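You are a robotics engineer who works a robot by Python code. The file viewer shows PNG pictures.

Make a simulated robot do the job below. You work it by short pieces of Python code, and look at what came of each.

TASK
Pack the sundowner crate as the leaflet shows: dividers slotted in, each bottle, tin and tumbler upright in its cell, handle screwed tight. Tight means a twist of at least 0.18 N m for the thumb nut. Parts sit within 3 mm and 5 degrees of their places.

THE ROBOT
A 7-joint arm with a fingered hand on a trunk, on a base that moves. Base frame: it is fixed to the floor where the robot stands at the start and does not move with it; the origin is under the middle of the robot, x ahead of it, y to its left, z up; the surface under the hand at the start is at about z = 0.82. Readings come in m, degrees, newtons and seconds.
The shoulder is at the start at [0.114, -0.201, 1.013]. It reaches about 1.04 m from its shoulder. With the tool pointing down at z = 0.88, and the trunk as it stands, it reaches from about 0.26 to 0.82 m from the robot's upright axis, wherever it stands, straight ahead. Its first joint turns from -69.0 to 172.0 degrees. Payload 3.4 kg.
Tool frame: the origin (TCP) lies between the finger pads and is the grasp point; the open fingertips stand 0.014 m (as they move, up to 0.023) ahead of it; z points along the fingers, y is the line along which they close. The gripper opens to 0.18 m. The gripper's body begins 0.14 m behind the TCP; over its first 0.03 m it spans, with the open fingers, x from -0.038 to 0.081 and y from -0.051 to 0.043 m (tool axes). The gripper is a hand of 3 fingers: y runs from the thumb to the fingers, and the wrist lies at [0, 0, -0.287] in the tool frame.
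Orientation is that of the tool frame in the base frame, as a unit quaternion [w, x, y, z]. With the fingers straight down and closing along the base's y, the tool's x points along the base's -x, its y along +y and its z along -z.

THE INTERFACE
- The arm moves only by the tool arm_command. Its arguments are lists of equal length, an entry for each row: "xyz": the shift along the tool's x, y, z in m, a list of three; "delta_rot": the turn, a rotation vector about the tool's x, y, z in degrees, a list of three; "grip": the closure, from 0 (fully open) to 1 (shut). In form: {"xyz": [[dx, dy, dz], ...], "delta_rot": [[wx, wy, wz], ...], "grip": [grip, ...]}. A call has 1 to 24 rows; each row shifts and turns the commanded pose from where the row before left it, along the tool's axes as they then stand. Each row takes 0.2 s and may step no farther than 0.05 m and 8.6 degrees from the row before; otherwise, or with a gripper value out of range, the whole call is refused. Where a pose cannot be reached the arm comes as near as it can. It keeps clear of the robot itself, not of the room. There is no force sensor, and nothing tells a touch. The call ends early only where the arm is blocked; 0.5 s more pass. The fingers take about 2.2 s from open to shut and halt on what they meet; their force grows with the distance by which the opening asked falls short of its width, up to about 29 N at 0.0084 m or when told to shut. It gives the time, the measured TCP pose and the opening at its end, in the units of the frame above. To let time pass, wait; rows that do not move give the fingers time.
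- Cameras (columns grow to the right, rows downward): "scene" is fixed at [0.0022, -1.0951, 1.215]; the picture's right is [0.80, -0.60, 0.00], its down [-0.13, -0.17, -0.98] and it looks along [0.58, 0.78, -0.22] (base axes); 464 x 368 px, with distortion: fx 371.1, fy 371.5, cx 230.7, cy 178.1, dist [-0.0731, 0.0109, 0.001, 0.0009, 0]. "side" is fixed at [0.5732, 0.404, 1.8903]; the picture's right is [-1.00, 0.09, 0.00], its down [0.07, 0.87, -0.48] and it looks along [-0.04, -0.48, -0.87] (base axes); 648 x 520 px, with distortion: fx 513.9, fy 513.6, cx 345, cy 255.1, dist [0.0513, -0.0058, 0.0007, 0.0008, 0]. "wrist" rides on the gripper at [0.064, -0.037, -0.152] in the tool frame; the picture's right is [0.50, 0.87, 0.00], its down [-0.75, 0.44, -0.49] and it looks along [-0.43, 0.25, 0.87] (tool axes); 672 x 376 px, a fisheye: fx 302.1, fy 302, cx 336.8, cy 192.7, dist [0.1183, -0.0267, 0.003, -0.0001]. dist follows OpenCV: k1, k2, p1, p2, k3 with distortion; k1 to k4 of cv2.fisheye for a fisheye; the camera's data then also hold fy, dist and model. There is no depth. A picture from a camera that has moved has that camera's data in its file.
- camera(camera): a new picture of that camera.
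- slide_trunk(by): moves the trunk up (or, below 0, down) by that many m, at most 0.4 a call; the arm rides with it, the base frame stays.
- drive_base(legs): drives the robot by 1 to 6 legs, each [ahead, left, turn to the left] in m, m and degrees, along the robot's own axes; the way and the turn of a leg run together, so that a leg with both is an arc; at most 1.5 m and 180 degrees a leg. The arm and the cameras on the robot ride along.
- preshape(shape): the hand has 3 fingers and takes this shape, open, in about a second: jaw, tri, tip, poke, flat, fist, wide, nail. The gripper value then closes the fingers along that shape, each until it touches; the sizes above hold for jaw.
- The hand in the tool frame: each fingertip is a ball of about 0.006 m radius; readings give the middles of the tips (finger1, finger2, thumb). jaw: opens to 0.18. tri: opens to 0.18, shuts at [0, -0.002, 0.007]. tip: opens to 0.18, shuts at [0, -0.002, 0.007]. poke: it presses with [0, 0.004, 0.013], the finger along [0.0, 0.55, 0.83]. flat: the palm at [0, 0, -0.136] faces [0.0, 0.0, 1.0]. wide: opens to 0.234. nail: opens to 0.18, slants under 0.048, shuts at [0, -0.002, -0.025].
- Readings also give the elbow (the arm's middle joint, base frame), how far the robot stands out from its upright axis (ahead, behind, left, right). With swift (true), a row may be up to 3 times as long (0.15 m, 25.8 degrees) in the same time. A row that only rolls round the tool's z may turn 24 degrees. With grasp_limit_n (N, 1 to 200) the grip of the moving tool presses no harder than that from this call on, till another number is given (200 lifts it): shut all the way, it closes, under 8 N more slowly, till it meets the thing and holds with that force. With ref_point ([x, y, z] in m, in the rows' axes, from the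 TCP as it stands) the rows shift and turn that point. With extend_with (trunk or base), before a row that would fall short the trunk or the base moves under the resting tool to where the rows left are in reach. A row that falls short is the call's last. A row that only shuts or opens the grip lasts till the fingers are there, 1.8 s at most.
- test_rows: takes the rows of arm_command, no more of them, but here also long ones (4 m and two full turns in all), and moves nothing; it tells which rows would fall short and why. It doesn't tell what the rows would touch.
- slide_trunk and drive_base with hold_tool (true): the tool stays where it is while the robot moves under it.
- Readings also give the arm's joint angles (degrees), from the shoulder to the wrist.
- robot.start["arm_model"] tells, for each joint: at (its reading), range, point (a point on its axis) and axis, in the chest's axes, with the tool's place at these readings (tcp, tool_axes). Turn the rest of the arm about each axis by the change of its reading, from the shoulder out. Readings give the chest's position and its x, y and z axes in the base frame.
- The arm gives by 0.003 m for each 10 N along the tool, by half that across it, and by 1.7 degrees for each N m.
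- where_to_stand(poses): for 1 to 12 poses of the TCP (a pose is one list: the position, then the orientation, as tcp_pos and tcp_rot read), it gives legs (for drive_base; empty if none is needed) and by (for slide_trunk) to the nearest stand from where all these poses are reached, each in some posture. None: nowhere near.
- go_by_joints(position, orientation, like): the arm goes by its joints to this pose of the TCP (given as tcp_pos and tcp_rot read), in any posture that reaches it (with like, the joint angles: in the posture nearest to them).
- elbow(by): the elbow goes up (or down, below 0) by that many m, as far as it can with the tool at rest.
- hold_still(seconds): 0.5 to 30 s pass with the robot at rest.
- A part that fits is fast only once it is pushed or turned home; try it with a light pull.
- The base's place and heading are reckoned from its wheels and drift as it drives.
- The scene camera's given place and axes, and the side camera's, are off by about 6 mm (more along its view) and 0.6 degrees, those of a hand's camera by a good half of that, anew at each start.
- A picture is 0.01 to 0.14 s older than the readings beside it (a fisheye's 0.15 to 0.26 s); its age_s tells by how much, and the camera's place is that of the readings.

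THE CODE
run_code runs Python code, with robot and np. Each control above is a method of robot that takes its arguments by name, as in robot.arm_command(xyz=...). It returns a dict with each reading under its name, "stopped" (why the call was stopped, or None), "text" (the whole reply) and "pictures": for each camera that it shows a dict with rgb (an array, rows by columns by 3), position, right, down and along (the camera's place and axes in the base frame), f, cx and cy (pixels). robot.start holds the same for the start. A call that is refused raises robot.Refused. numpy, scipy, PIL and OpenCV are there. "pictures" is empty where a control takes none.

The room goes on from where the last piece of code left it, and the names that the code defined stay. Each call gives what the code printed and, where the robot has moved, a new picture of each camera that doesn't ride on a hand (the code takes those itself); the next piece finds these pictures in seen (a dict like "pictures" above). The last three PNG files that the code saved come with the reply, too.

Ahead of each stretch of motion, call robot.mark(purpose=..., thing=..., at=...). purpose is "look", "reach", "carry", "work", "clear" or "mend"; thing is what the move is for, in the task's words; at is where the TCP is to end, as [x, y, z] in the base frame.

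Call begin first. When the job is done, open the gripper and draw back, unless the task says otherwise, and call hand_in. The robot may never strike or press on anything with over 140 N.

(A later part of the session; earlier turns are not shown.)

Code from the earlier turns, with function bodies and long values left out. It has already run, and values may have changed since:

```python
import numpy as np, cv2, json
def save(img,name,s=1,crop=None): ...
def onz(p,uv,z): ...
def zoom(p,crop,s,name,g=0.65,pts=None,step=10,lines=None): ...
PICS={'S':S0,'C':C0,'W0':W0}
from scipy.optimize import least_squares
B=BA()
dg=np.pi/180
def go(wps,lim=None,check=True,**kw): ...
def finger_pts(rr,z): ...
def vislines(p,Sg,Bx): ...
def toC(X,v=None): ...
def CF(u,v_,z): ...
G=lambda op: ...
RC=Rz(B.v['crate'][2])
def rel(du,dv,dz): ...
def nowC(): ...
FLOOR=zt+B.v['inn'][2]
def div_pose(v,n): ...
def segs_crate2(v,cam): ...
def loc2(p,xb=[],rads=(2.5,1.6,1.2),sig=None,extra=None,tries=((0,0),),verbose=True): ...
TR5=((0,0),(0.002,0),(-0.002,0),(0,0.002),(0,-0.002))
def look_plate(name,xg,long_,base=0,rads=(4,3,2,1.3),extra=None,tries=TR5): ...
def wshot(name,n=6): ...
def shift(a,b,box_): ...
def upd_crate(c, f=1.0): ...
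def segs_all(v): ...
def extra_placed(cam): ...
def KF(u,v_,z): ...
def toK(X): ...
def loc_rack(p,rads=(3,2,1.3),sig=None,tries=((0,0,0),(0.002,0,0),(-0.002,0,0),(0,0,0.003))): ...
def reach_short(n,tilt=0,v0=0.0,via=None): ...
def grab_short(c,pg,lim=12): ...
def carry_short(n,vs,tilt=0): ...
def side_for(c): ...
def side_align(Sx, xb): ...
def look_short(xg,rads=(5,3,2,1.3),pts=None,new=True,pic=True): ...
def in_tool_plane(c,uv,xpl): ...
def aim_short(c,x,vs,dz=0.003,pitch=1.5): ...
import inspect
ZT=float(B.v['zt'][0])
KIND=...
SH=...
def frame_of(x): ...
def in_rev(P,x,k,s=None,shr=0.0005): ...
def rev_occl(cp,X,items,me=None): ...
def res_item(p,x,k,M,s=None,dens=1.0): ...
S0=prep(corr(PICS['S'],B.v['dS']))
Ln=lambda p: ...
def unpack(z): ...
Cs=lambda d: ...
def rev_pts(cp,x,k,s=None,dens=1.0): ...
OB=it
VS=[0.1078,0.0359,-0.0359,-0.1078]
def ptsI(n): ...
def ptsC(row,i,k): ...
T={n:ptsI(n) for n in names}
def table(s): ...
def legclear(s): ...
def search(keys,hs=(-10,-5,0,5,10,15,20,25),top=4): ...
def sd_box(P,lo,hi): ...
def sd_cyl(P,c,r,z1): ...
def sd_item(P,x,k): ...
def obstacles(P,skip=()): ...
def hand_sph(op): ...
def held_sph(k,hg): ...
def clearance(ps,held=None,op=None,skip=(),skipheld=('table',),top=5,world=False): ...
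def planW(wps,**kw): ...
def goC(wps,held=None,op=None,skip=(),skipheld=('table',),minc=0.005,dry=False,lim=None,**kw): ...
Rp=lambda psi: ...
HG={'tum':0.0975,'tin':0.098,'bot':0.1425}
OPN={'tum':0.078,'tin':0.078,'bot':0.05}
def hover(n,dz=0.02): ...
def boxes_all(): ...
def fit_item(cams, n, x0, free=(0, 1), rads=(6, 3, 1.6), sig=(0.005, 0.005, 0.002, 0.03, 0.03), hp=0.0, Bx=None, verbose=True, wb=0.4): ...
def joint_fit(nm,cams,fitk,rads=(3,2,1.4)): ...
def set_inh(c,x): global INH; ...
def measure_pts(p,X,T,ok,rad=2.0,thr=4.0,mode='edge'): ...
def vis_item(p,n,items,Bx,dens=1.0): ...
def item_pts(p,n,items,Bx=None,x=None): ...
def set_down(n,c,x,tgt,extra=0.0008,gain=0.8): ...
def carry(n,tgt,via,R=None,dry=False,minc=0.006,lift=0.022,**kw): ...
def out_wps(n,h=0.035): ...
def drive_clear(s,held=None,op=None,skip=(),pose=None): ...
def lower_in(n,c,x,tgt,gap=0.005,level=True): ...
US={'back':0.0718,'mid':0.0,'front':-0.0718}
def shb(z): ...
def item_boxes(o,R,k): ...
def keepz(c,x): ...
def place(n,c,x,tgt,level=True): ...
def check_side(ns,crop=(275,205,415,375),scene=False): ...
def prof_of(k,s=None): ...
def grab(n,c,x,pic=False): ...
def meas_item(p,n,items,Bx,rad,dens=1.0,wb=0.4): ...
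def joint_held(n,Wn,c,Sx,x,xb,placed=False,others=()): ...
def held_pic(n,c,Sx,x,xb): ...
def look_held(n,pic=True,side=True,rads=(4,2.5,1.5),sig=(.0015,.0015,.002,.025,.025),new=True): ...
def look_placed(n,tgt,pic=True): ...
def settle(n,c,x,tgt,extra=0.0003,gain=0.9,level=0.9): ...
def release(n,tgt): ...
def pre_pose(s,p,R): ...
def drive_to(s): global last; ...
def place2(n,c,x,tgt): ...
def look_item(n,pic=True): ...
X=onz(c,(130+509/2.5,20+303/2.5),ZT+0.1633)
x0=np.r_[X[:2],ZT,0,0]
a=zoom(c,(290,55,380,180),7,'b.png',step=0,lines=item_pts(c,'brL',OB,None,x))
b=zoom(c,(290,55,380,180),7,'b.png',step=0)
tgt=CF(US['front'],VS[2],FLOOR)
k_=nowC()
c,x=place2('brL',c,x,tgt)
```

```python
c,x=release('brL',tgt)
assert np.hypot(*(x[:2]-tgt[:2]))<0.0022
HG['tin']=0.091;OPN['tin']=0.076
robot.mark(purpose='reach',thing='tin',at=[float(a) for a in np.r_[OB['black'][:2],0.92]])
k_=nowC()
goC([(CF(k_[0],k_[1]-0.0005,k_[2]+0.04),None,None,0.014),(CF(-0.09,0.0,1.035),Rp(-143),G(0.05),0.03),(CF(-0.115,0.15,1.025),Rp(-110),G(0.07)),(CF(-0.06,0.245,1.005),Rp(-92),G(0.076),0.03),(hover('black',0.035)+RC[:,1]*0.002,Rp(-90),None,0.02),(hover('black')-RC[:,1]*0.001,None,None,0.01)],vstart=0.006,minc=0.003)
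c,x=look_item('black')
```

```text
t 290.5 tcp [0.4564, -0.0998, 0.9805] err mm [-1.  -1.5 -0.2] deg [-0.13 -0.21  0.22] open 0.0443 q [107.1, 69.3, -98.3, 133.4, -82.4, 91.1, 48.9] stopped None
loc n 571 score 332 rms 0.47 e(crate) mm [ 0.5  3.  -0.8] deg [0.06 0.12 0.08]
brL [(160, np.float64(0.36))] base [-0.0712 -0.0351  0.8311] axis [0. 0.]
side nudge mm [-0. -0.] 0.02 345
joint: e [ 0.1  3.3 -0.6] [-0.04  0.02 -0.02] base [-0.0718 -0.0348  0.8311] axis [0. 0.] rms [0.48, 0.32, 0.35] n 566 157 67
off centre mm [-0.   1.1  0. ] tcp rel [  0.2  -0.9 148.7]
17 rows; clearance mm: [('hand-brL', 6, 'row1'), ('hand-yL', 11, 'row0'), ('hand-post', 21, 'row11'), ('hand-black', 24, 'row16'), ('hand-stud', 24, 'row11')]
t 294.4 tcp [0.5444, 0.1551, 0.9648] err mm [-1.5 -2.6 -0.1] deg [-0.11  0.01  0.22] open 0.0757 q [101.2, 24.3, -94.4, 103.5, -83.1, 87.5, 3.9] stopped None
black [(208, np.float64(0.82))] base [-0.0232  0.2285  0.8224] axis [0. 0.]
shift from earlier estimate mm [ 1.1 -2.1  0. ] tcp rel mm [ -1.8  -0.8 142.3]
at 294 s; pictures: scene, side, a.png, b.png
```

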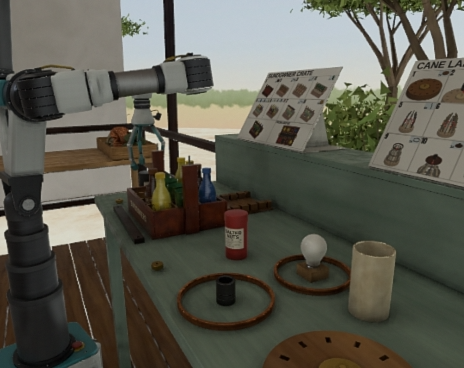

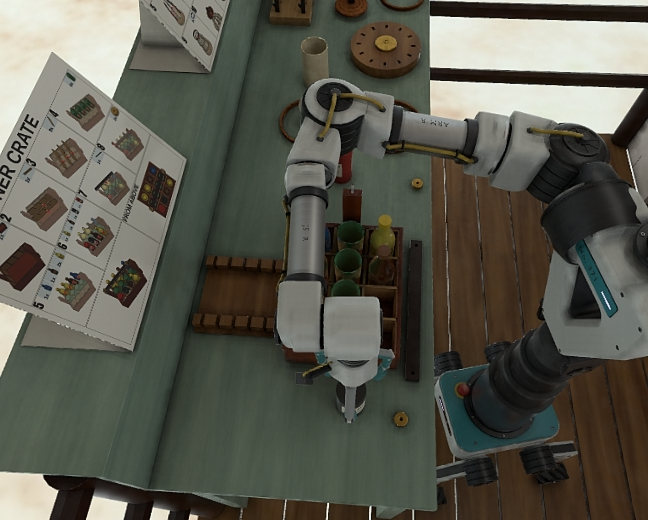

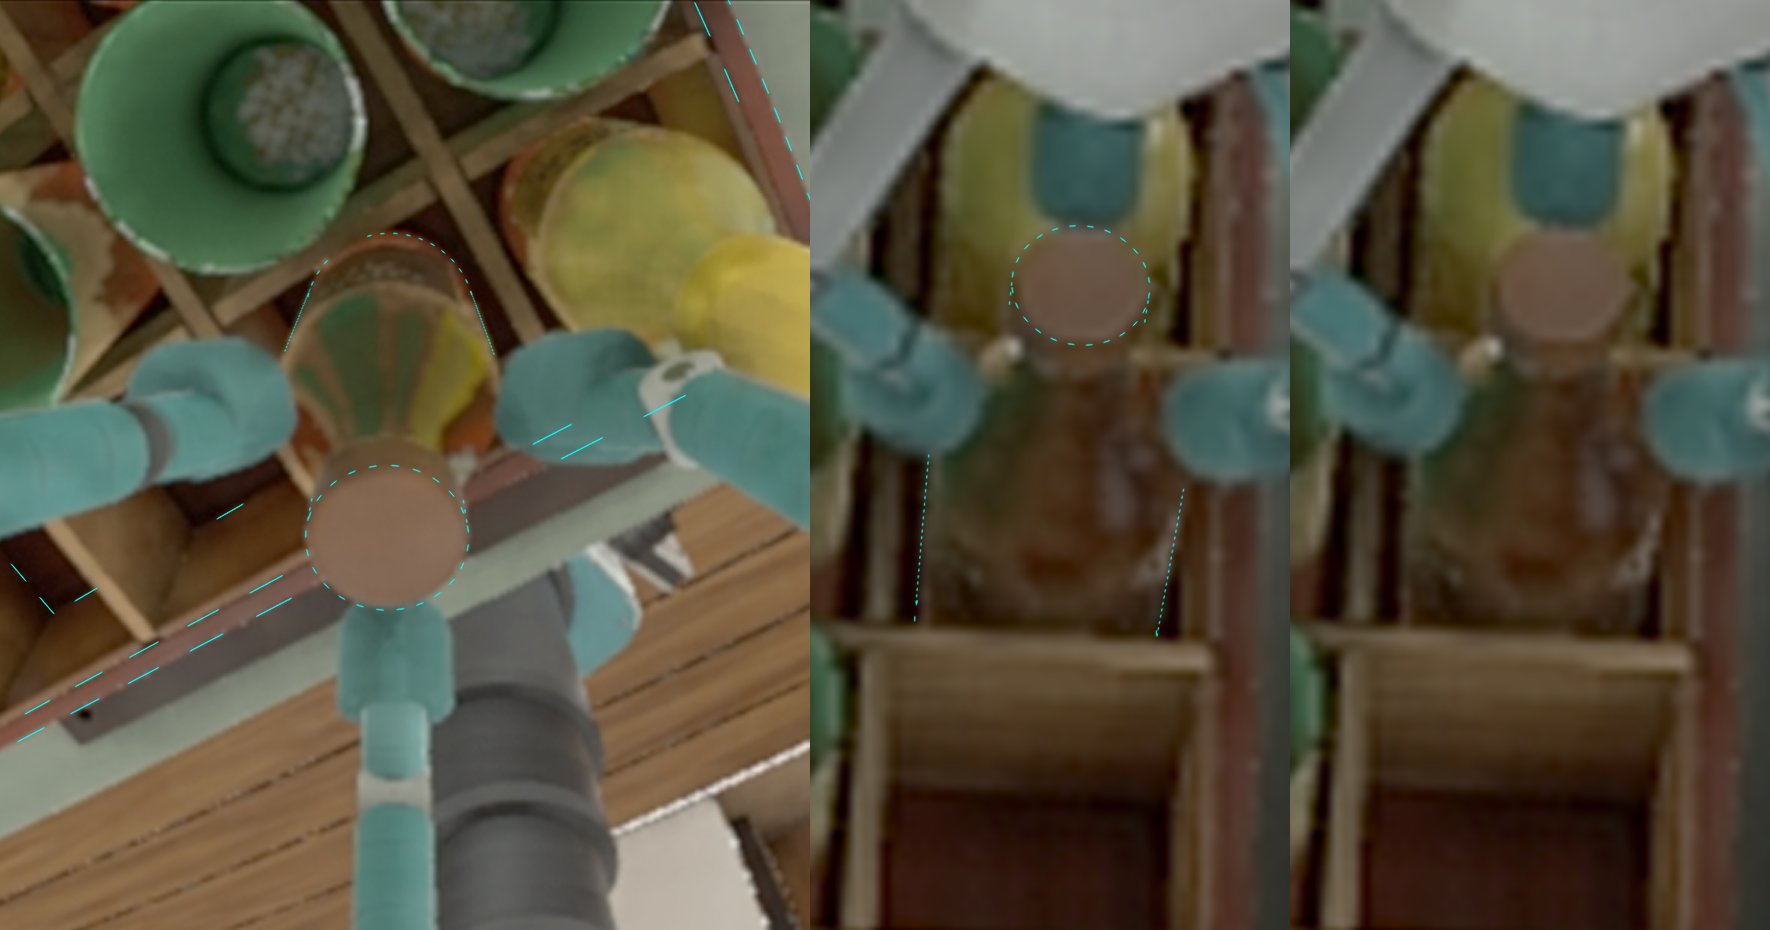

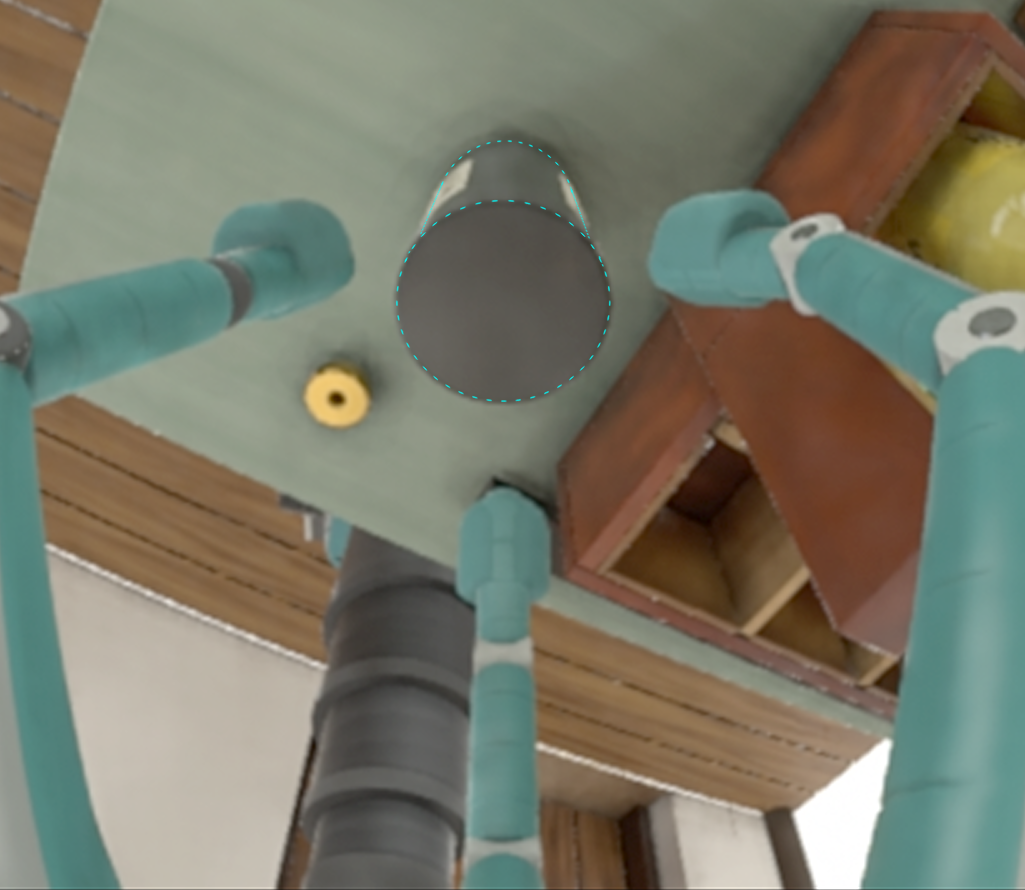

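```python
xb=sum([item_boxes(OB[m][:3],RC,KIND[m]) for m in OB],[]);c=loc2(PICS['W14'],xb,tries=TR5,extra=extra_placed)
joint_fit(['black'],[c,S0],['tin'],rads=(3,2,1.4));x=OB['black'].copy();print('tcp rel',(RC.T@(c['tcp']-x[:3])*1e3).round(1))
zoom(c,(270,60,395,195),6,'b.png',step=0,lines=item_pts(c,'black',OB))
assert np.hypot(*(c['tcp']-x[:3])[:2])<0.004
c,x=grab('black',c,x)
tgt=CF(US['front'],VS[1],FLOOR);k_=nowC()
carry('black',tgt,[(CF(k_[0]-0.008,k_[1]+0.003,1.018),None,None,0.028),(CF(-0.1,0.205,1.025),Rp(-95)),(CF(-0.1,0.09,1.025),Rp(-103)),(CF(-0.076,0.039,1.02),Rp(-105),None,0.02)])
c,x=look_held('black')
```

```text
loc n 418 score 236 rms 0.44 e(crate) mm [-0.6  3.1  0. ] deg [ 0.13 -0.12 -0.32]
{'tin': array([0.1073, 0.0271, 0.0282, 0.012 ])} 1.134577373274698
black [-0.0248  0.2311  0.8224] moved mm [-0.5  0.4  0. ]
tcp rel [ -0.9  -0.2 142.4]
step mm [  0.9   0.2 -45.3]
4 rows; clearance mm: [('hand-post', 28, 'row2'), ('hand-stud', 33, 'row3'), ('hand-crate', 50, 'row3')]
t 295.9 tcp [0.5454, 0.157, 0.9195] err mm [-1.5 -0.8 -0.2] deg [-0.11  0.01  0.33] open 0.0757 q [97.2, 23.9, -97.3, 103.2, -87.5, 83.9, 3.9] stopped None
t 297.3 tcp [0.5457, 0.1569, 0.919] err mm [-1.2 -0.9 -0.7] deg [-0.11  0.01  0.22] open 0.0521 q [97.2, 23.9, -97.3, 103.2, -87.6, 83.9, 3.9] stopped None
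tip radii [0.0315 0.0318 0.0308]
black [(114, np.float64(0.52))] base [-0.0232  0.2276  0.821 ] axis [-0.69 -0.21]
in hand [ 0.4  0.1 97.5]
15 rows; clearance mm: [('load-crate', 11, 'row14'), ('load-tLn', 16, 'row14'), ('load-brL', 17, 'row14'), ('hand-post', 28, 'row2'), ('hand-stud', 32, 'row5')]
t 301.0 tcp [0.4679, -0.0276, 1.0093] err mm [ 0.1 -1.7  2.1] deg [-0.25 -0.06  0.16] open 0.0512 q [105.2, 54.9, -90.8, 129.6, -78.8, 93.1, 15.1] stopped None
loc n 560 score 300 rms 0.48 e(crate) mm [-1.2  2.8 -1.2] deg [-0.06 -0.24 -0.19]
black [(99, np.float64(0.48))] base [-0.0722  0.0356  0.9098] axis [-1.66  0.16]
side nudge mm [ 0. -0.] 0.06 322
joint: e [-1.1  2.6 -0.7] [ 0.02 -0.1  -0.16] base [-0.0731  0.0359  0.9107] axis [-1.8  -0.37] rms [0.49, 0.41, 0.39] n 545 83 68
tcp [-0.0736  0.0359  1.0077] in hand [ 0.5 -0.3 97.1] was [ 0.4  0.1 97.5] height if free 3.3
at 301 s; pictures: scene, side, b.png, a.png
```

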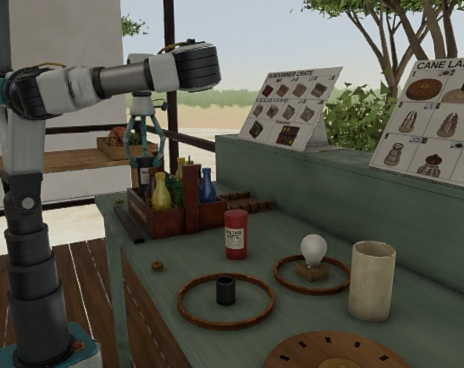

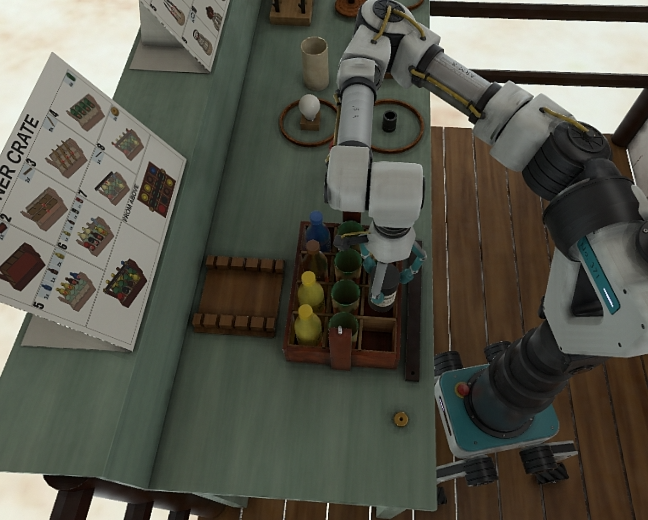

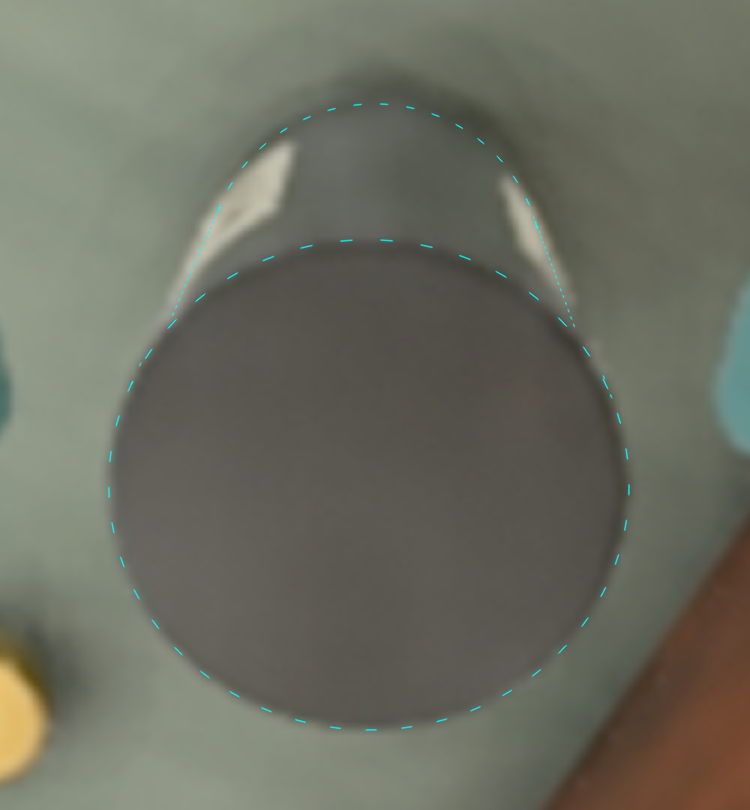

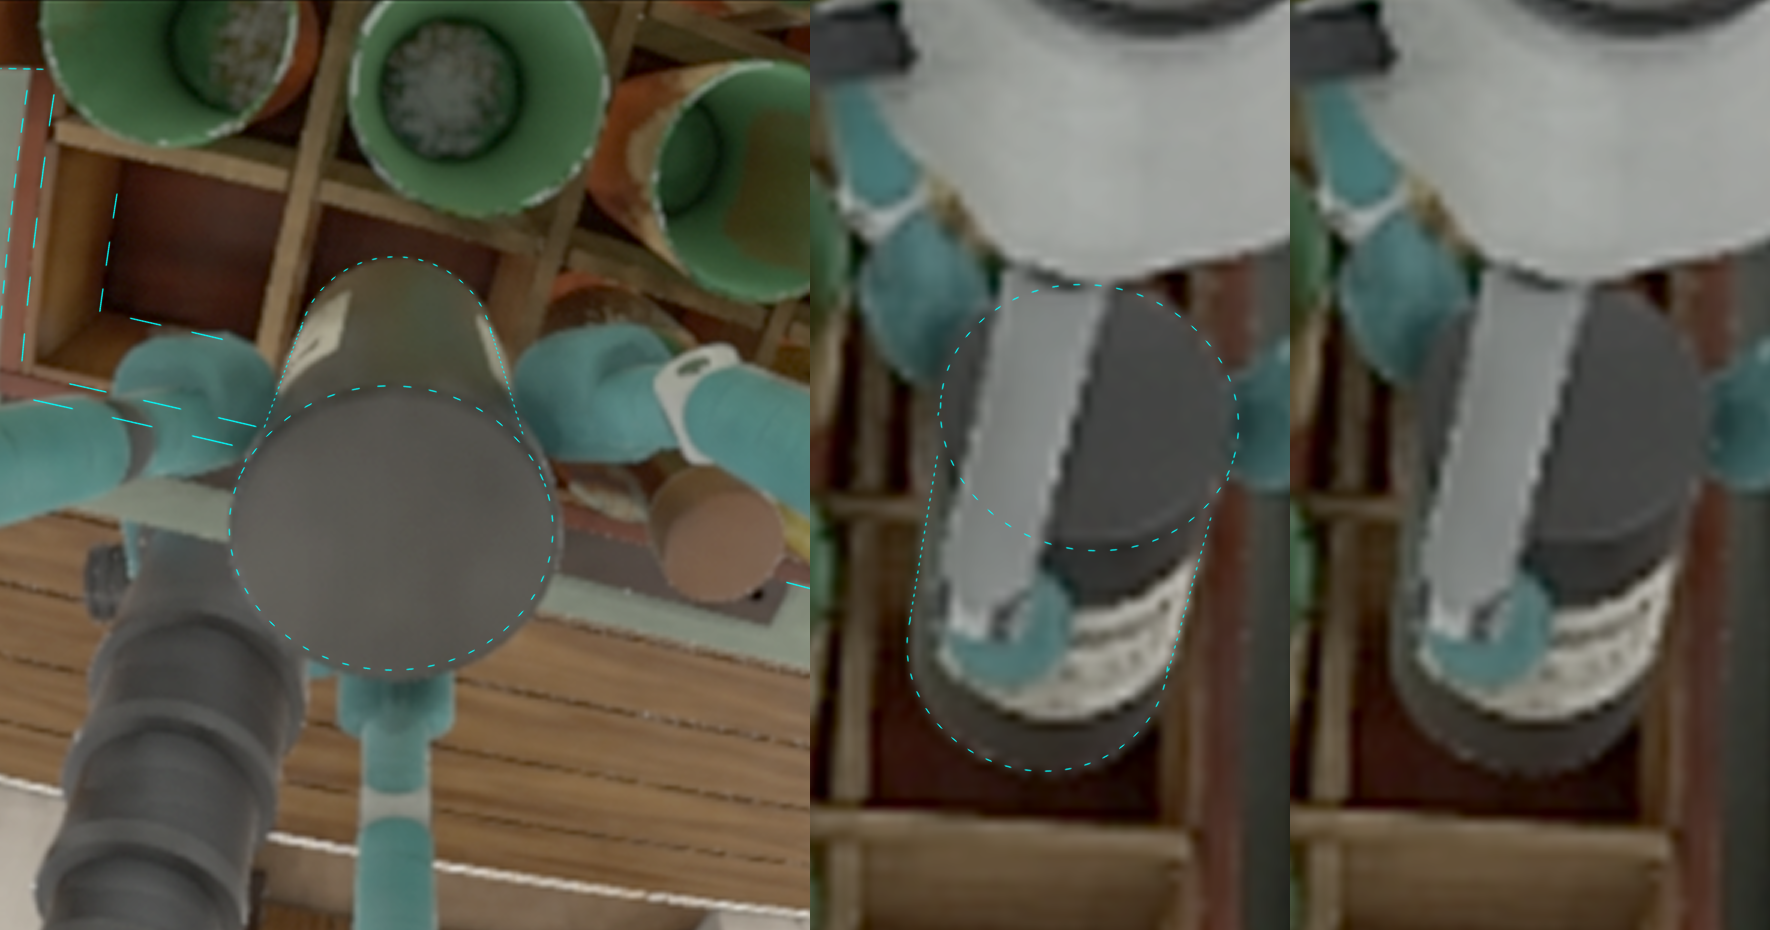

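```python
SH['tin']=np.array([0.1108,0.0271,0.0280,0.012])
xb=item_boxes(*frame_of(x),'tin')+sum([item_boxes(OB[m][:3],RC,KIND[m]) for m in OB if m!='black'],[]);Sx=side_align(side_for(c),xb);Bx=boxes_all()
x=keepz(c,x);x[3:]=0;z=np.r_[x[[0,1,3,4]],SH['tin'][:3]];z0=z.copy()
mk=lambda z:(np.r_[z[:2],x[2],z[2:4]],np.r_[z[4:],0.012])
for rad in(3.5,2.5,1.5,1.3):
    xx,s_=mk(z);SH['tin']=s_.copy();it={**OB,'black':xx};Mw=meas_item(c,'black',it,Bx,rad,dens=2,wb=0.8);Ms=meas_item(Sx,'black',it,Bx,rad*0.5+0.4,wb=0.8)
    f=lambda z:np.r_[res_item(c,mk(z)[0],'tin',Mw,mk(z)[1],2)/0.7,res_item(Sx,mk(z)[0],'tin',Ms,mk(z)[1])/0.4,(z-z0)/[.004,.004,.03,.03,.003,.001,.001]]
    z=least_squares(f,z,x_scale=0.002,loss='soft_l1').x
xx,SH['tin']=mk(z);print(SH['tin'],toC(xx[:3]),xx[3:]/dg,f(z).std());x=xx;set_inh(c,x);held_pic('black',c,Sx,x,xb)
```

```text
side nudge mm [ 0. -0.] 0.06 321
[0.1111 0.0277 0.0286 0.012 ] [-0.0739  0.0353  0.9102] [ 0.184  -0.7487] 0.6066526180481258
at 301 s; pictures: a.png
```

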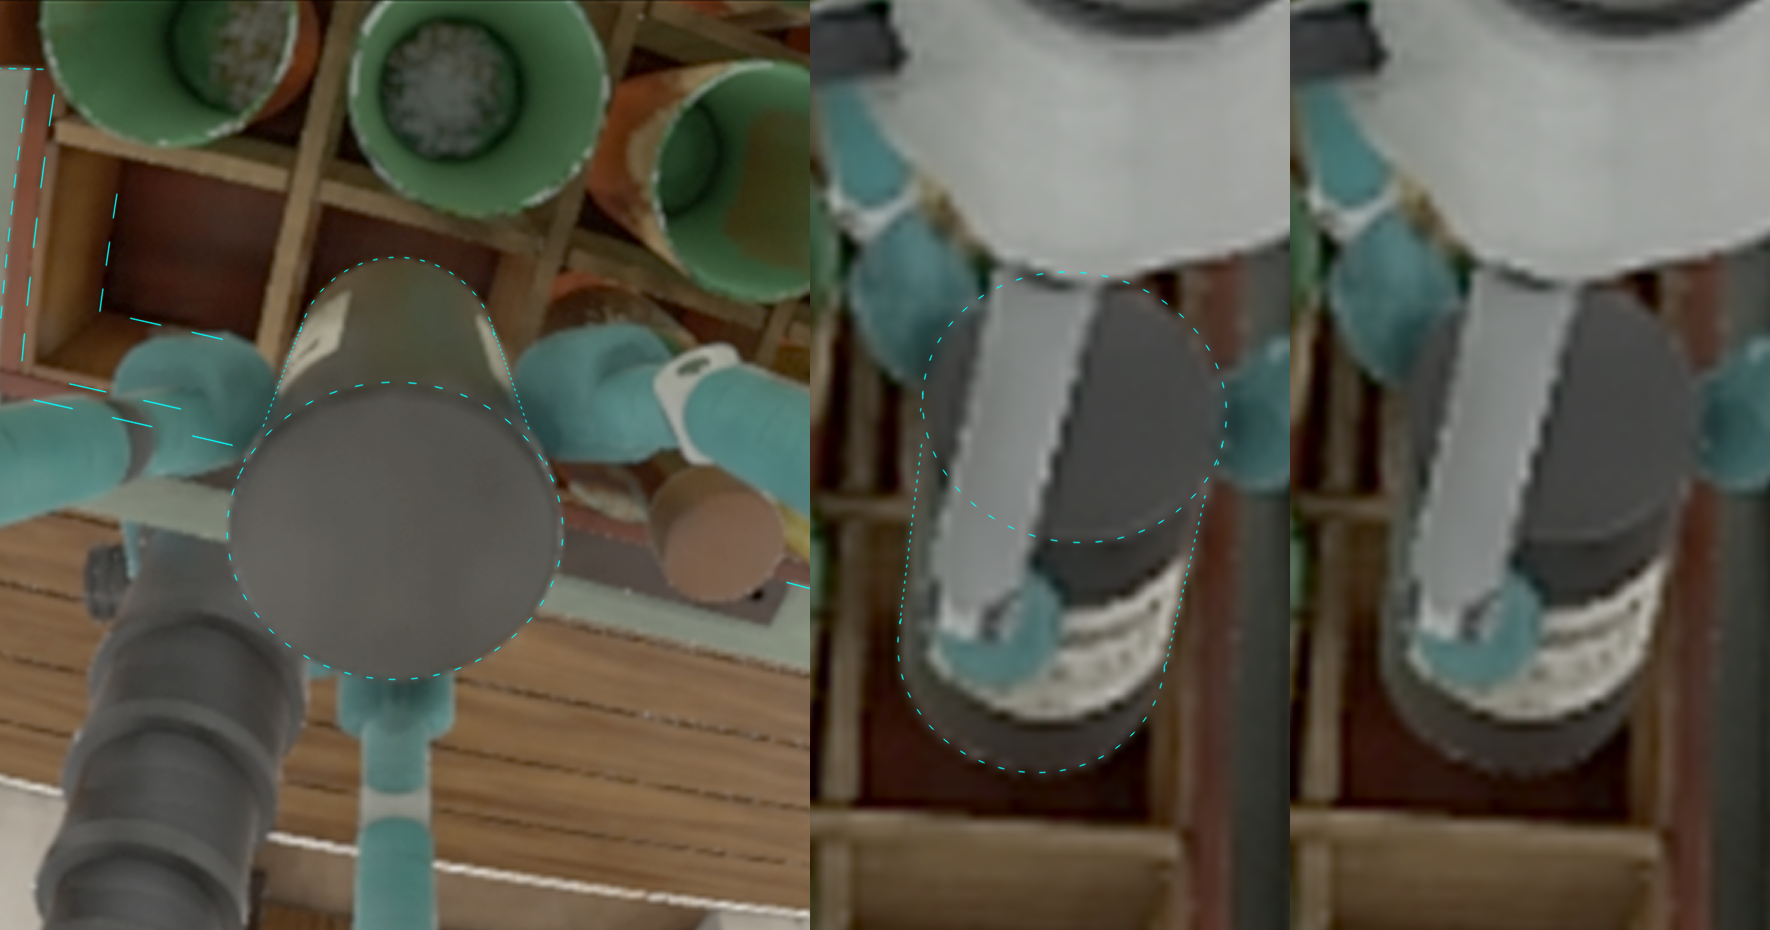

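```python
exec(inspect.getsource(meas_item).replace("KIND[n]=='bot'","KIND[n]!='tum'"))
c,x=place2('black',c,x,tgt)
```

```text
6 rows; clearance mm: [('hand-tLn', 15, 'row5'), ('hand-brL', 21, 'row5'), ('hand-crate', 21, 'row5')]
t 302.7 tcp [0.4699, -0.0282, 0.9346] err mm [-0.1 -2.5  1. ] deg [-0.14 -0.09  0.16] open 0.052 q [98.0, 55.3, -95.8, 130.4, -89.0, 87.3, 15.1] stopped None
loc n 321 score 210 rms 0.42 e(crate) mm [-0.7  3.2 -2. ] deg [-0.62  0.04 -0.1 ]
black [(113, np.float64(0.35))] base [-0.0707  0.0347  0.8347] axis [-0.91  0.12]
side nudge mm [0. 0.] 0.06 280
joint: e [-0.5  2.7 -0.5] [-0.05  0.01 -0.13] base [-0.071   0.0351  0.8367] axis [-0.39 -0.31] rms [0.44, 0.29, 0.24] n 296 106 44
tcp [-0.0707  0.0357  0.9337] in hand [-0.   0.5 97. ] was [-0.1  0.4 97.5] height if free 0.7
to go mm [-0.8  0.8 -5.2]
t 303.6 tcp [0.4693, -0.027, 0.9302] err mm [-0.1 -2.2  1.3] deg [-0.14 -0.09  0.16] open 0.052 q [97.5, 55.0, -96.0, 130.5, -89.6, 86.9, 15.5] stopped None
loc n 446 score 257 rms 0.44 e(crate) mm [0.1 3.  0.3] deg [ 0.31 -0.14 -0.12]
black [(117, np.float64(0.35))] base [-0.071   0.038   0.8324] axis [-1.04 -0.7 ]
side nudge mm [0.1 0. ] 0.08 286
joint: e [-0.   3.3  0. ] [ 0.1  -0.06 -0.07] base [-0.0713  0.0379  0.8326] axis [-0.66 -0.42] rms [0.47, 0.26, 0.18] n 454 109 43
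tcp [-0.0712  0.0385  0.9297] in hand [ 0.1  0.7 97.1] was [-0.   0.5 97.5] height if free 0.2
to go mm [-0.5 -2.  -1.5]
at 304 s; pictures: scene, side, a.png
```

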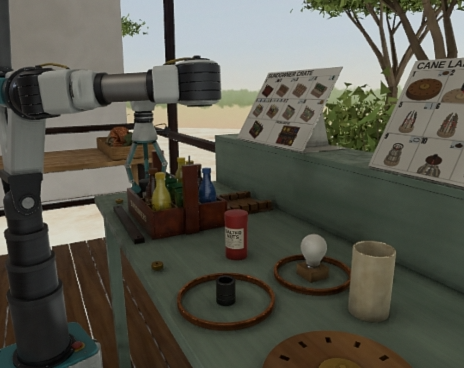

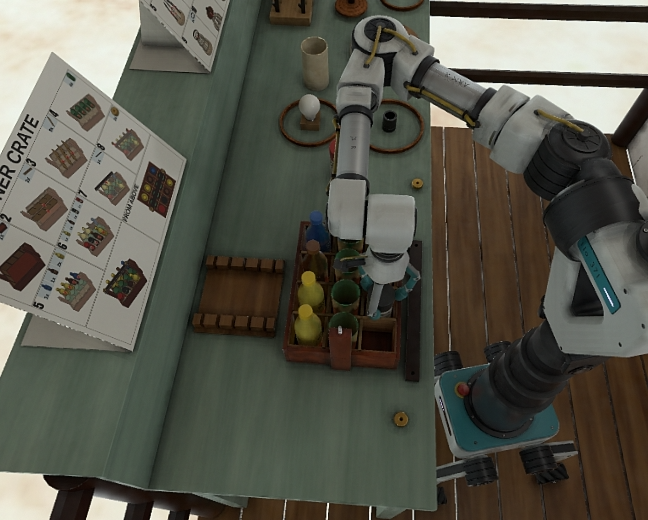

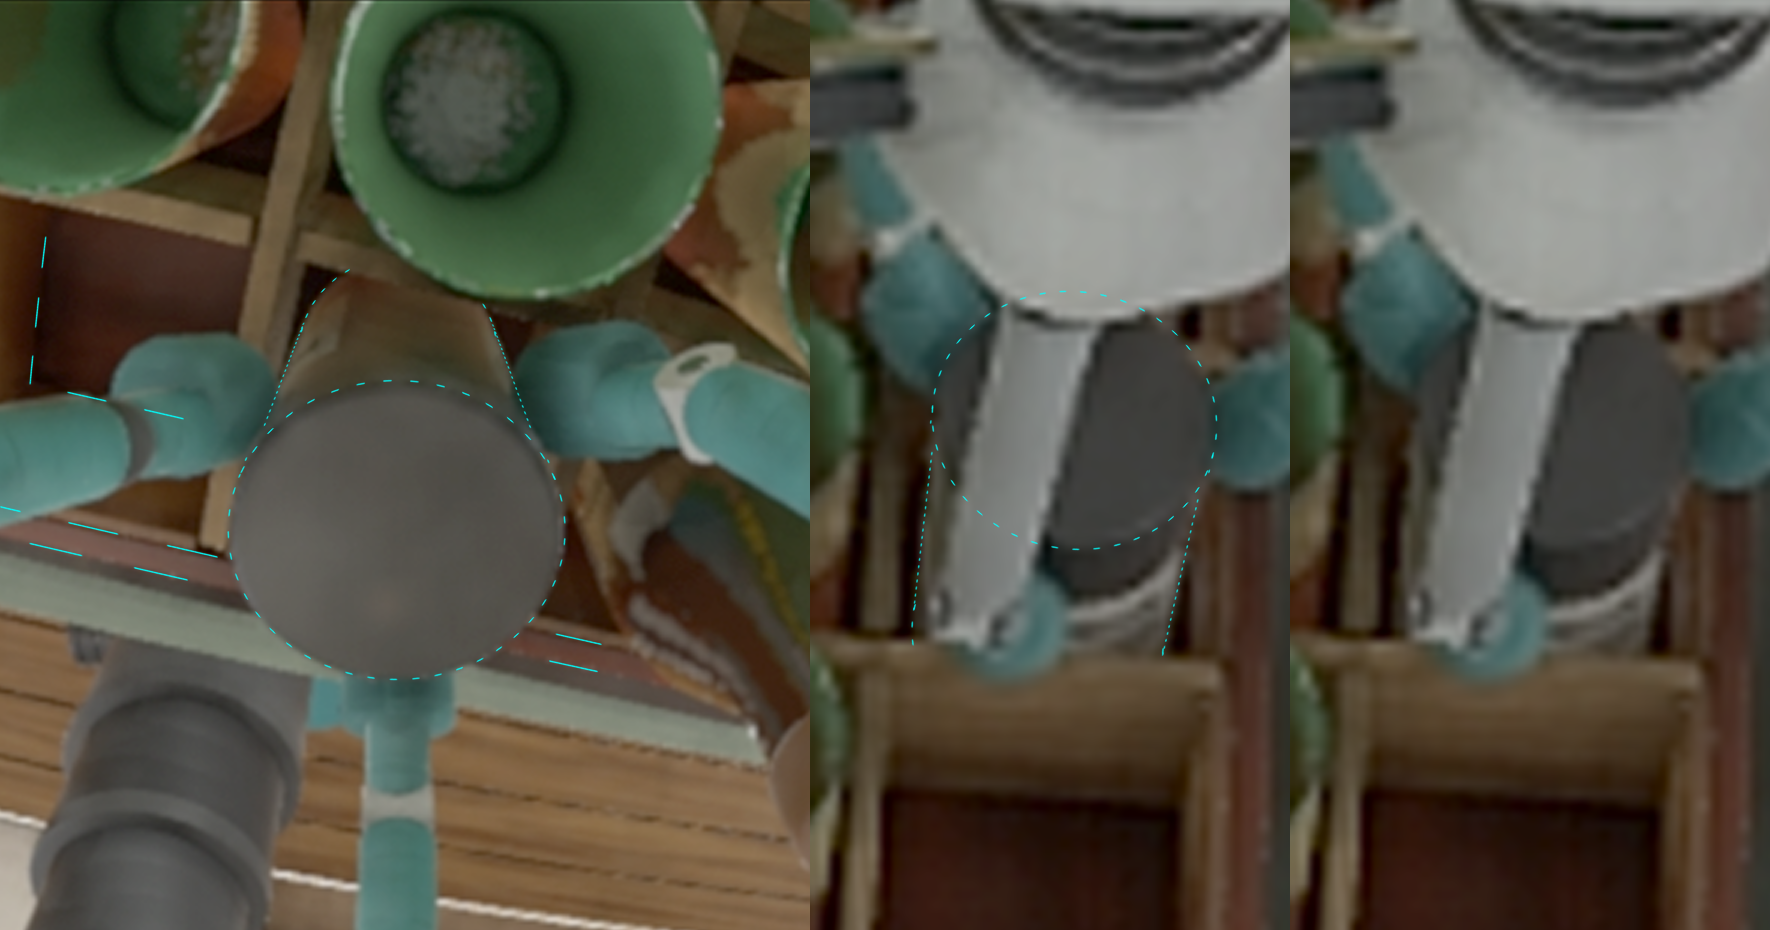

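```python
OB['black']=x.copy()
for n in ['tLn','tLf','tRn','brL']:fit_item([c],n,OB[n],free=(0,1),rads=(4,2.5,1.5),sig=(.004,.004,.0005,1,1),hp=0.1);print('   had',toC(OB[n][:3]).round(4))
xb=sum([item_boxes(*frame_of(OB[m]),KIND[m]) for m in OB],[]);Sg=segs_crate2(B.v,c['position'])+extra_placed(c['position'])
zoom(c,(120,0,520,260),4,'a.png',step=0,lines=vislines(c,Sg,boxes_all()+xb)+sum([item_pts(c,n,OB,boxes_all()) for n in ['tLn','tLf','tRn','black','brL']],[]))
```

```text
tLn [(95, np.float64(0.78))] base [0.0003 0.0356 0.8311] axis [0. 0.]
   had [0.0003 0.0355 0.8311]
tLf [(126, np.float64(0.42))] base [-0.0018  0.1082  0.8311] axis [0. 0.]
   had [-0.0011  0.1083  0.8311]
tRn [(163, np.float64(0.79))] base [ 0.0001 -0.037   0.8311] axis [0. 0.]
   had [ 0.0004 -0.0365  0.8311]
brL [(44, np.float64(0.39))] base [-0.0717 -0.0349  0.8311] axis [0. 0.]
   had [-0.0718 -0.0348  0.8311]
at 304 s; pictures: a.png
```

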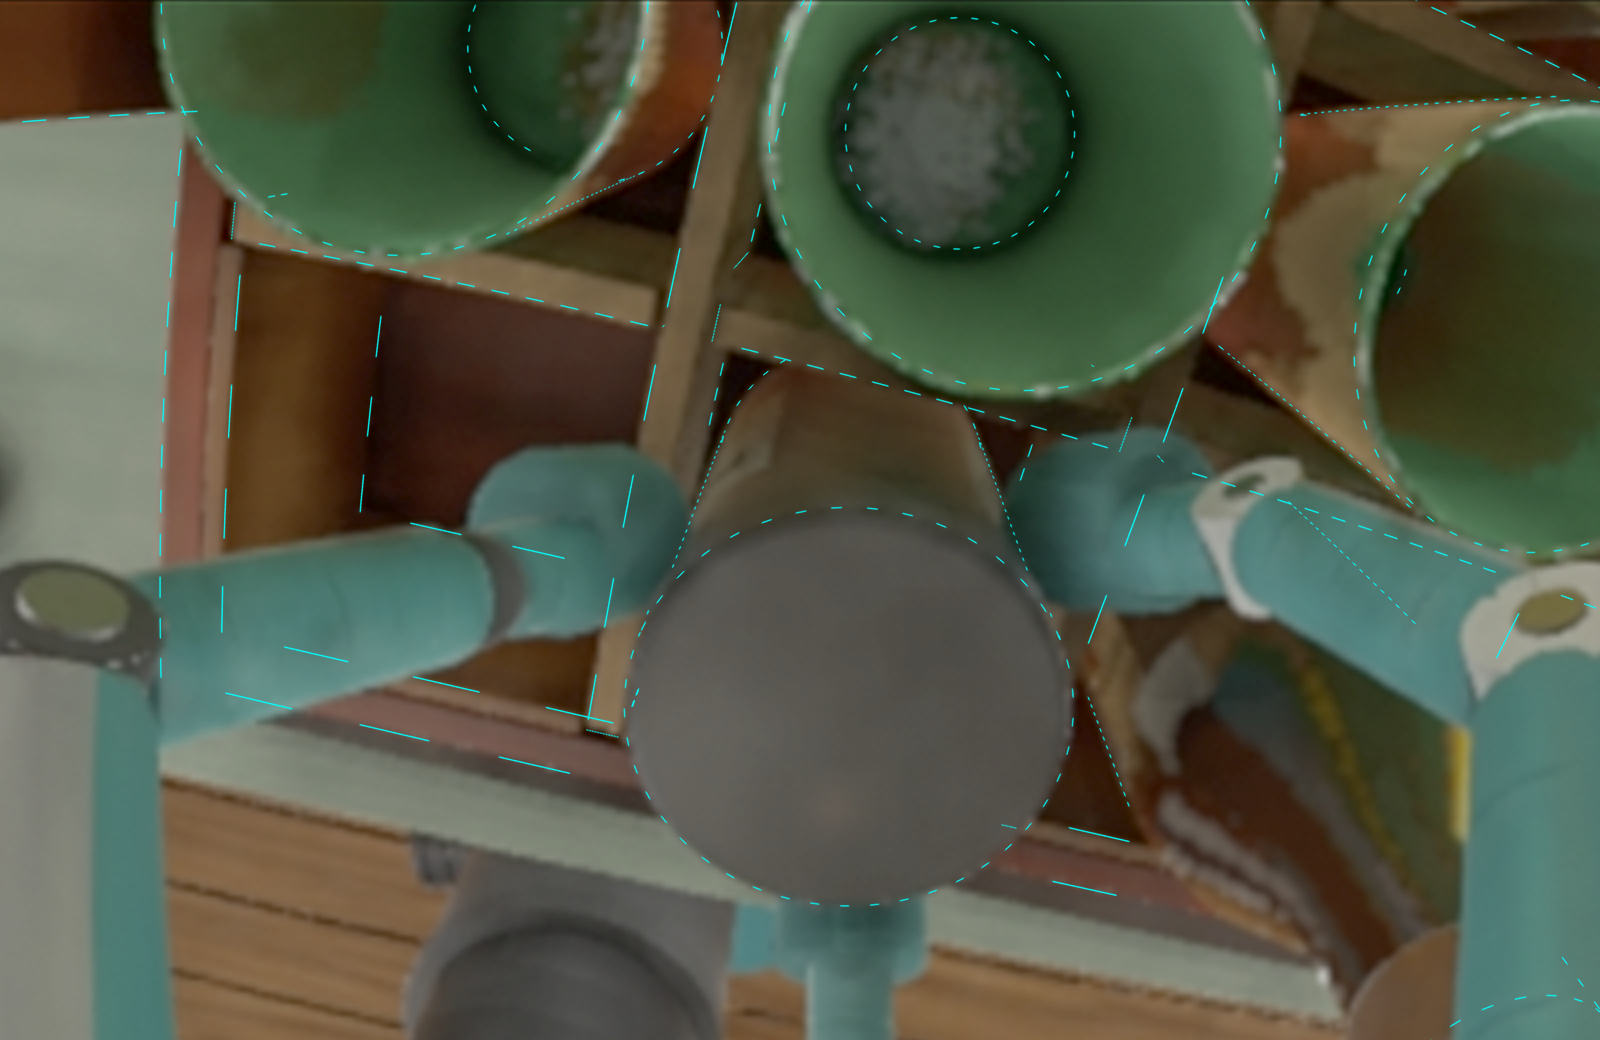

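```python
set_inh(c,keepz(c,x))
go([(rel(0,-0.001,0.001),),(rel(0,-0.0019,0.0005),),(rel(0,-0.0019,-0.001),)],v=0.0012,vstart=0.0012,vend=0.001,check=False,blend=0.0004)
c,x=look_held('black');print('to go mm',(RC.T@(tgt-x[:3])*1e3).round(1))
```

```text
t 304.7 tcp [0.469, -0.0288, 0.9289] err mm [-0.1 -2.1  1. ] deg [-0.14 -0.09  0.16] open 0.0519 q [97.4, 55.4, -96.0, 130.7, -89.8, 86.9, 15.3] stopped None
loc n 457 score 251 rms 0.48 e(crate) mm [-0.7  2.8  0.4] deg [ 0.4  -0.03 -0.15]
black [(118, np.float64(0.36))] base [-0.0708  0.0364  0.8311] axis [-1.24 -0.99]
side nudge mm [0.1 0. ] 0.07 291
joint: e [-0.8  3.2  0.3] [ 0.11  0.03 -0.11] base [-0.0712  0.0362  0.8312] axis [-0.92 -0.64] rms [0.51, 0.3, 0.19] n 462 111 44
tcp [-0.0715  0.0364  0.9285] in hand [ 0.3  0.3 97.3] was [ 0.1  0.7 97.5] height if free 0.3
to go mm [-0.6 -0.3 -0.1]
at 305 s; pictures: scene, side, a.png
```

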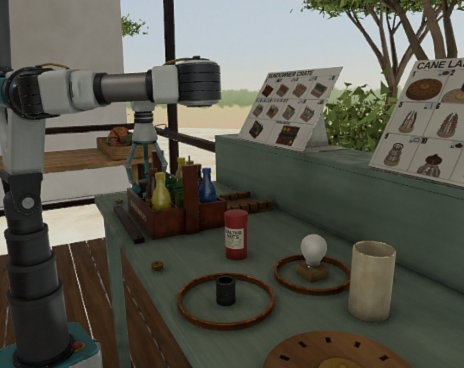

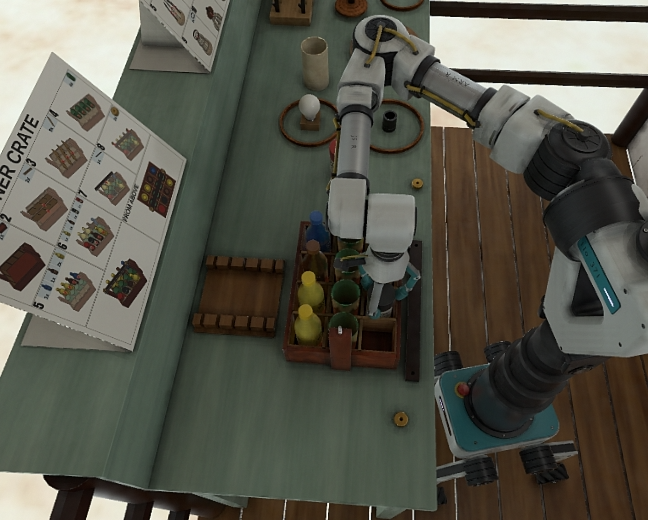

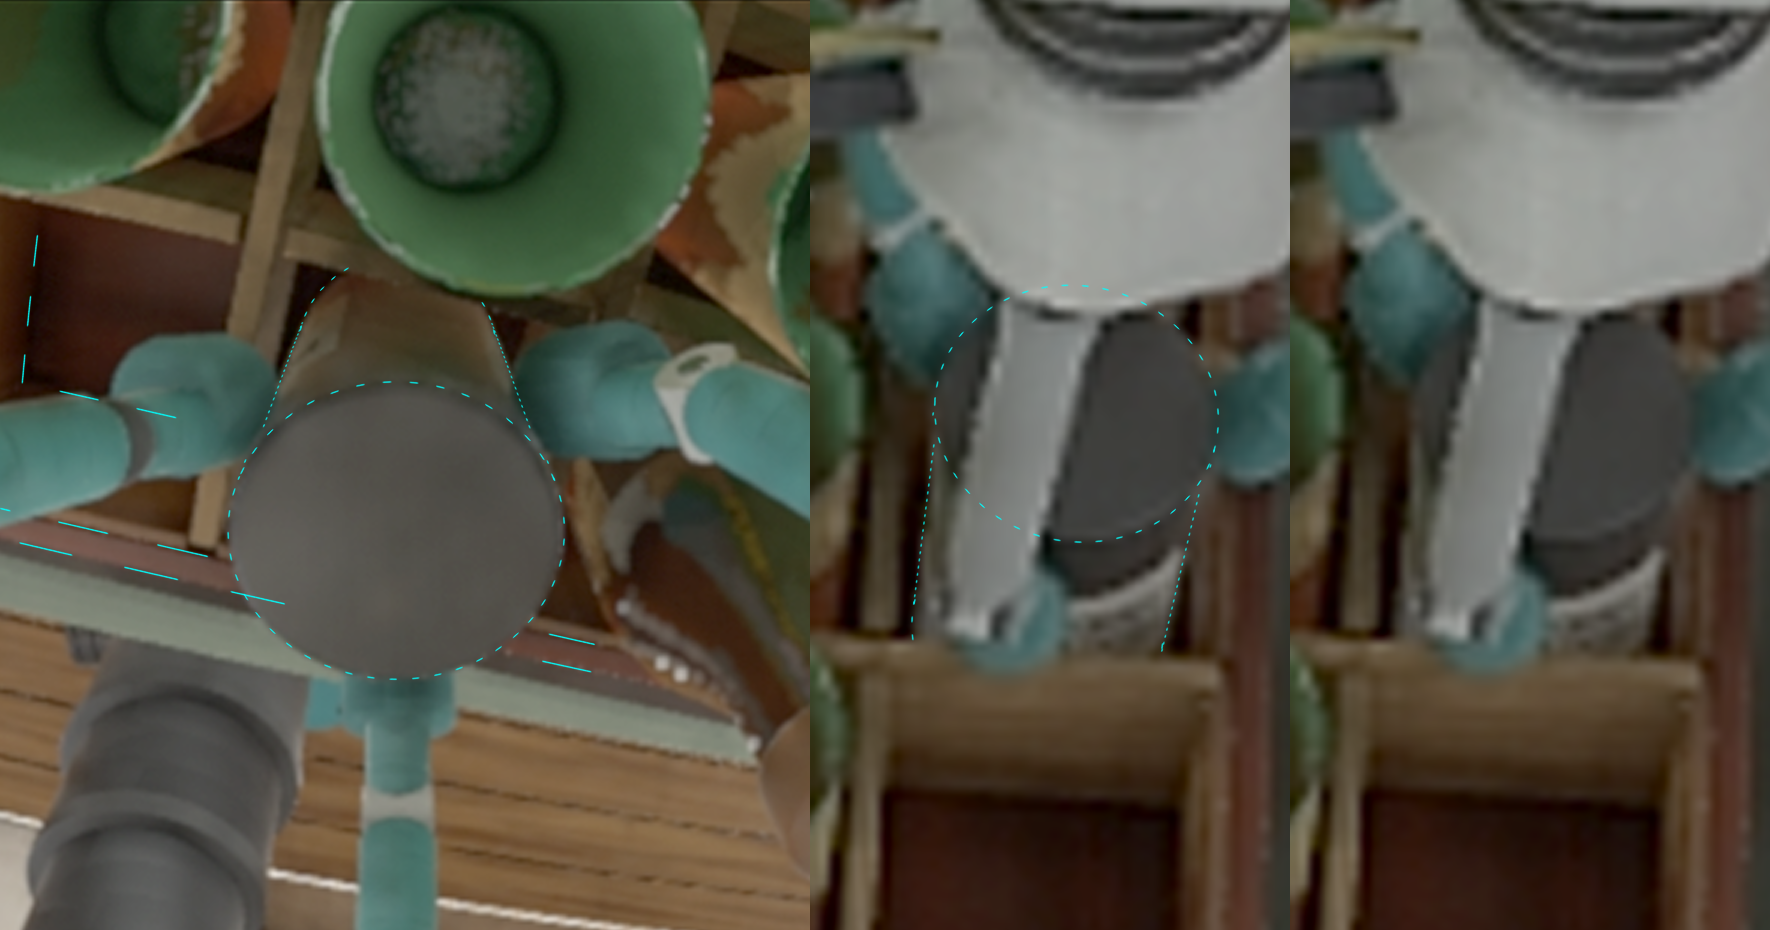

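```python
c,x=release('black',tgt)
print(toC(np.r_[B.v['bar'][:2],ZT]),(B.v['bar'][2]-B.v['crate'][2])/dg,toC(B.v['nR']),toC(B.v['nL']))
T['bar']=[CF(-0.18,0.007,0.836),CF(-0.165,0.007,1.07)];T['nR']=[np.r_[B.v['nR'][:2],0.836],np.r_[B.v['nR'][:2],1.0]];T['nL']=[np.r_[B.v['nL'][:2],0.836],np.r_[B.v['nL'][:2],1.0]]
keys=['red','f0','bar','barP','nR','nL','sR','sL']
for o in search(keys,hs=(6,)):print(o,{k:table(o[1:4])[k] for k in keys})
for s in[(-0.06,-0.03,6),(-0.04,-0.03,6),(-0.07,-0.05,6)]:print(s,{k:table(s)[k] for k in keys})
for r_ in(0.026,0.032,0.045,0.06,0.08,0.096):print(r_,np.round(finger_pts(r_,0.007),4).tolist())
```

```text
t 305.9 tcp [0.4689, -0.0289, 0.9292] err mm [-0.2 -2.2  1.3] deg [-0.14 -0.09  0.16] open 0.0714 q [97.4, 55.4, -96.0, 130.7, -89.7, 86.9, 15.3] stopped None
loc n 446 score 249 rms 0.46 e(crate) mm [-1.   3.1 -0.1] deg [ 0.32 -0.09 -0.16]
black [(151, np.float64(0.49))] base [-0.071   0.0359  0.8311] axis [0. 0.]
side nudge mm [0.1 0. ] 0.07 290
joint: e [-1.2  3.4 -0.1] [ 0.09  0.01 -0.11] base [-0.0719  0.0358  0.8311] axis [0. 0.] rms [0.47, 0.34, 0.21] n 438 141 51
off centre mm [-0.1 -0.1  0. ] tcp rel [-0.1  0.7 97.2]
[-0.1517  0.0076  0.8224] -0.9313283269240242 [-0.1561 -0.3303  0.8337] [-0.1273  0.2557  0.8337]
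(15.108711620381888, np.float64(-0.1), np.float64(-0.04), 6, np.float64(0.293)) {'red': 19.0, 'f0': 28.0, 'bar': 27.0, 'barP': 23.0, 'nR': 15.0, 'nL': 17.0, 'sR': 19.0, 'sL': 15.0}
(-0.06, -0.03, 6) {'red': 17.0, 'f0': 29.0, 'bar': 27.0, 'barP': 24.0, 'nR': 1.0, 'nL': 20.0, 'sR': 19.0, 'sL': 22.0}
(-0.04, -0.03, 6) {'red': 17.0, 'f0': 30.0, 'bar': 28.0, 'barP': 24.0, 'nR': -3.0, 'nL': 21.0, 'sR': 19.0, 'sL': 24.0}
(-0.07, -0.05, 6) {'red': 18.0, 'f0': 29.0, 'bar': 28.0, 'barP': 24.0, 'nR': 12.0, 'nL': 17.0, 'sR': 20.0, 'sL': 21.0}
0.026 [[0.031, -0.14], [0.07, -0.0667], [0.0405, -0.0226], [0.026, 0.007]]
0.032 [[0.031, -0.14], [0.073, -0.0684], [0.0456, -0.0231], [0.032, 0.007]]
0.045 [[0.031, -0.14], [0.0787, -0.072], [0.0562, -0.024], [0.045, 0.007]]
0.06 [[0.031, -0.14], [0.0835, -0.0757], [0.0683, -0.0249], [0.06, 0.007]]
0.08 [[0.031, -0.14], [0.0869, -0.0786], [0.0844, -0.0257], [0.08, 0.007]]
0.096 [[0.031, -0.14], [0.0859, -0.0778], [0.0972, -0.026], [0.096, 0.007]]
at 306 s; pictures: scene, side, a.png
```

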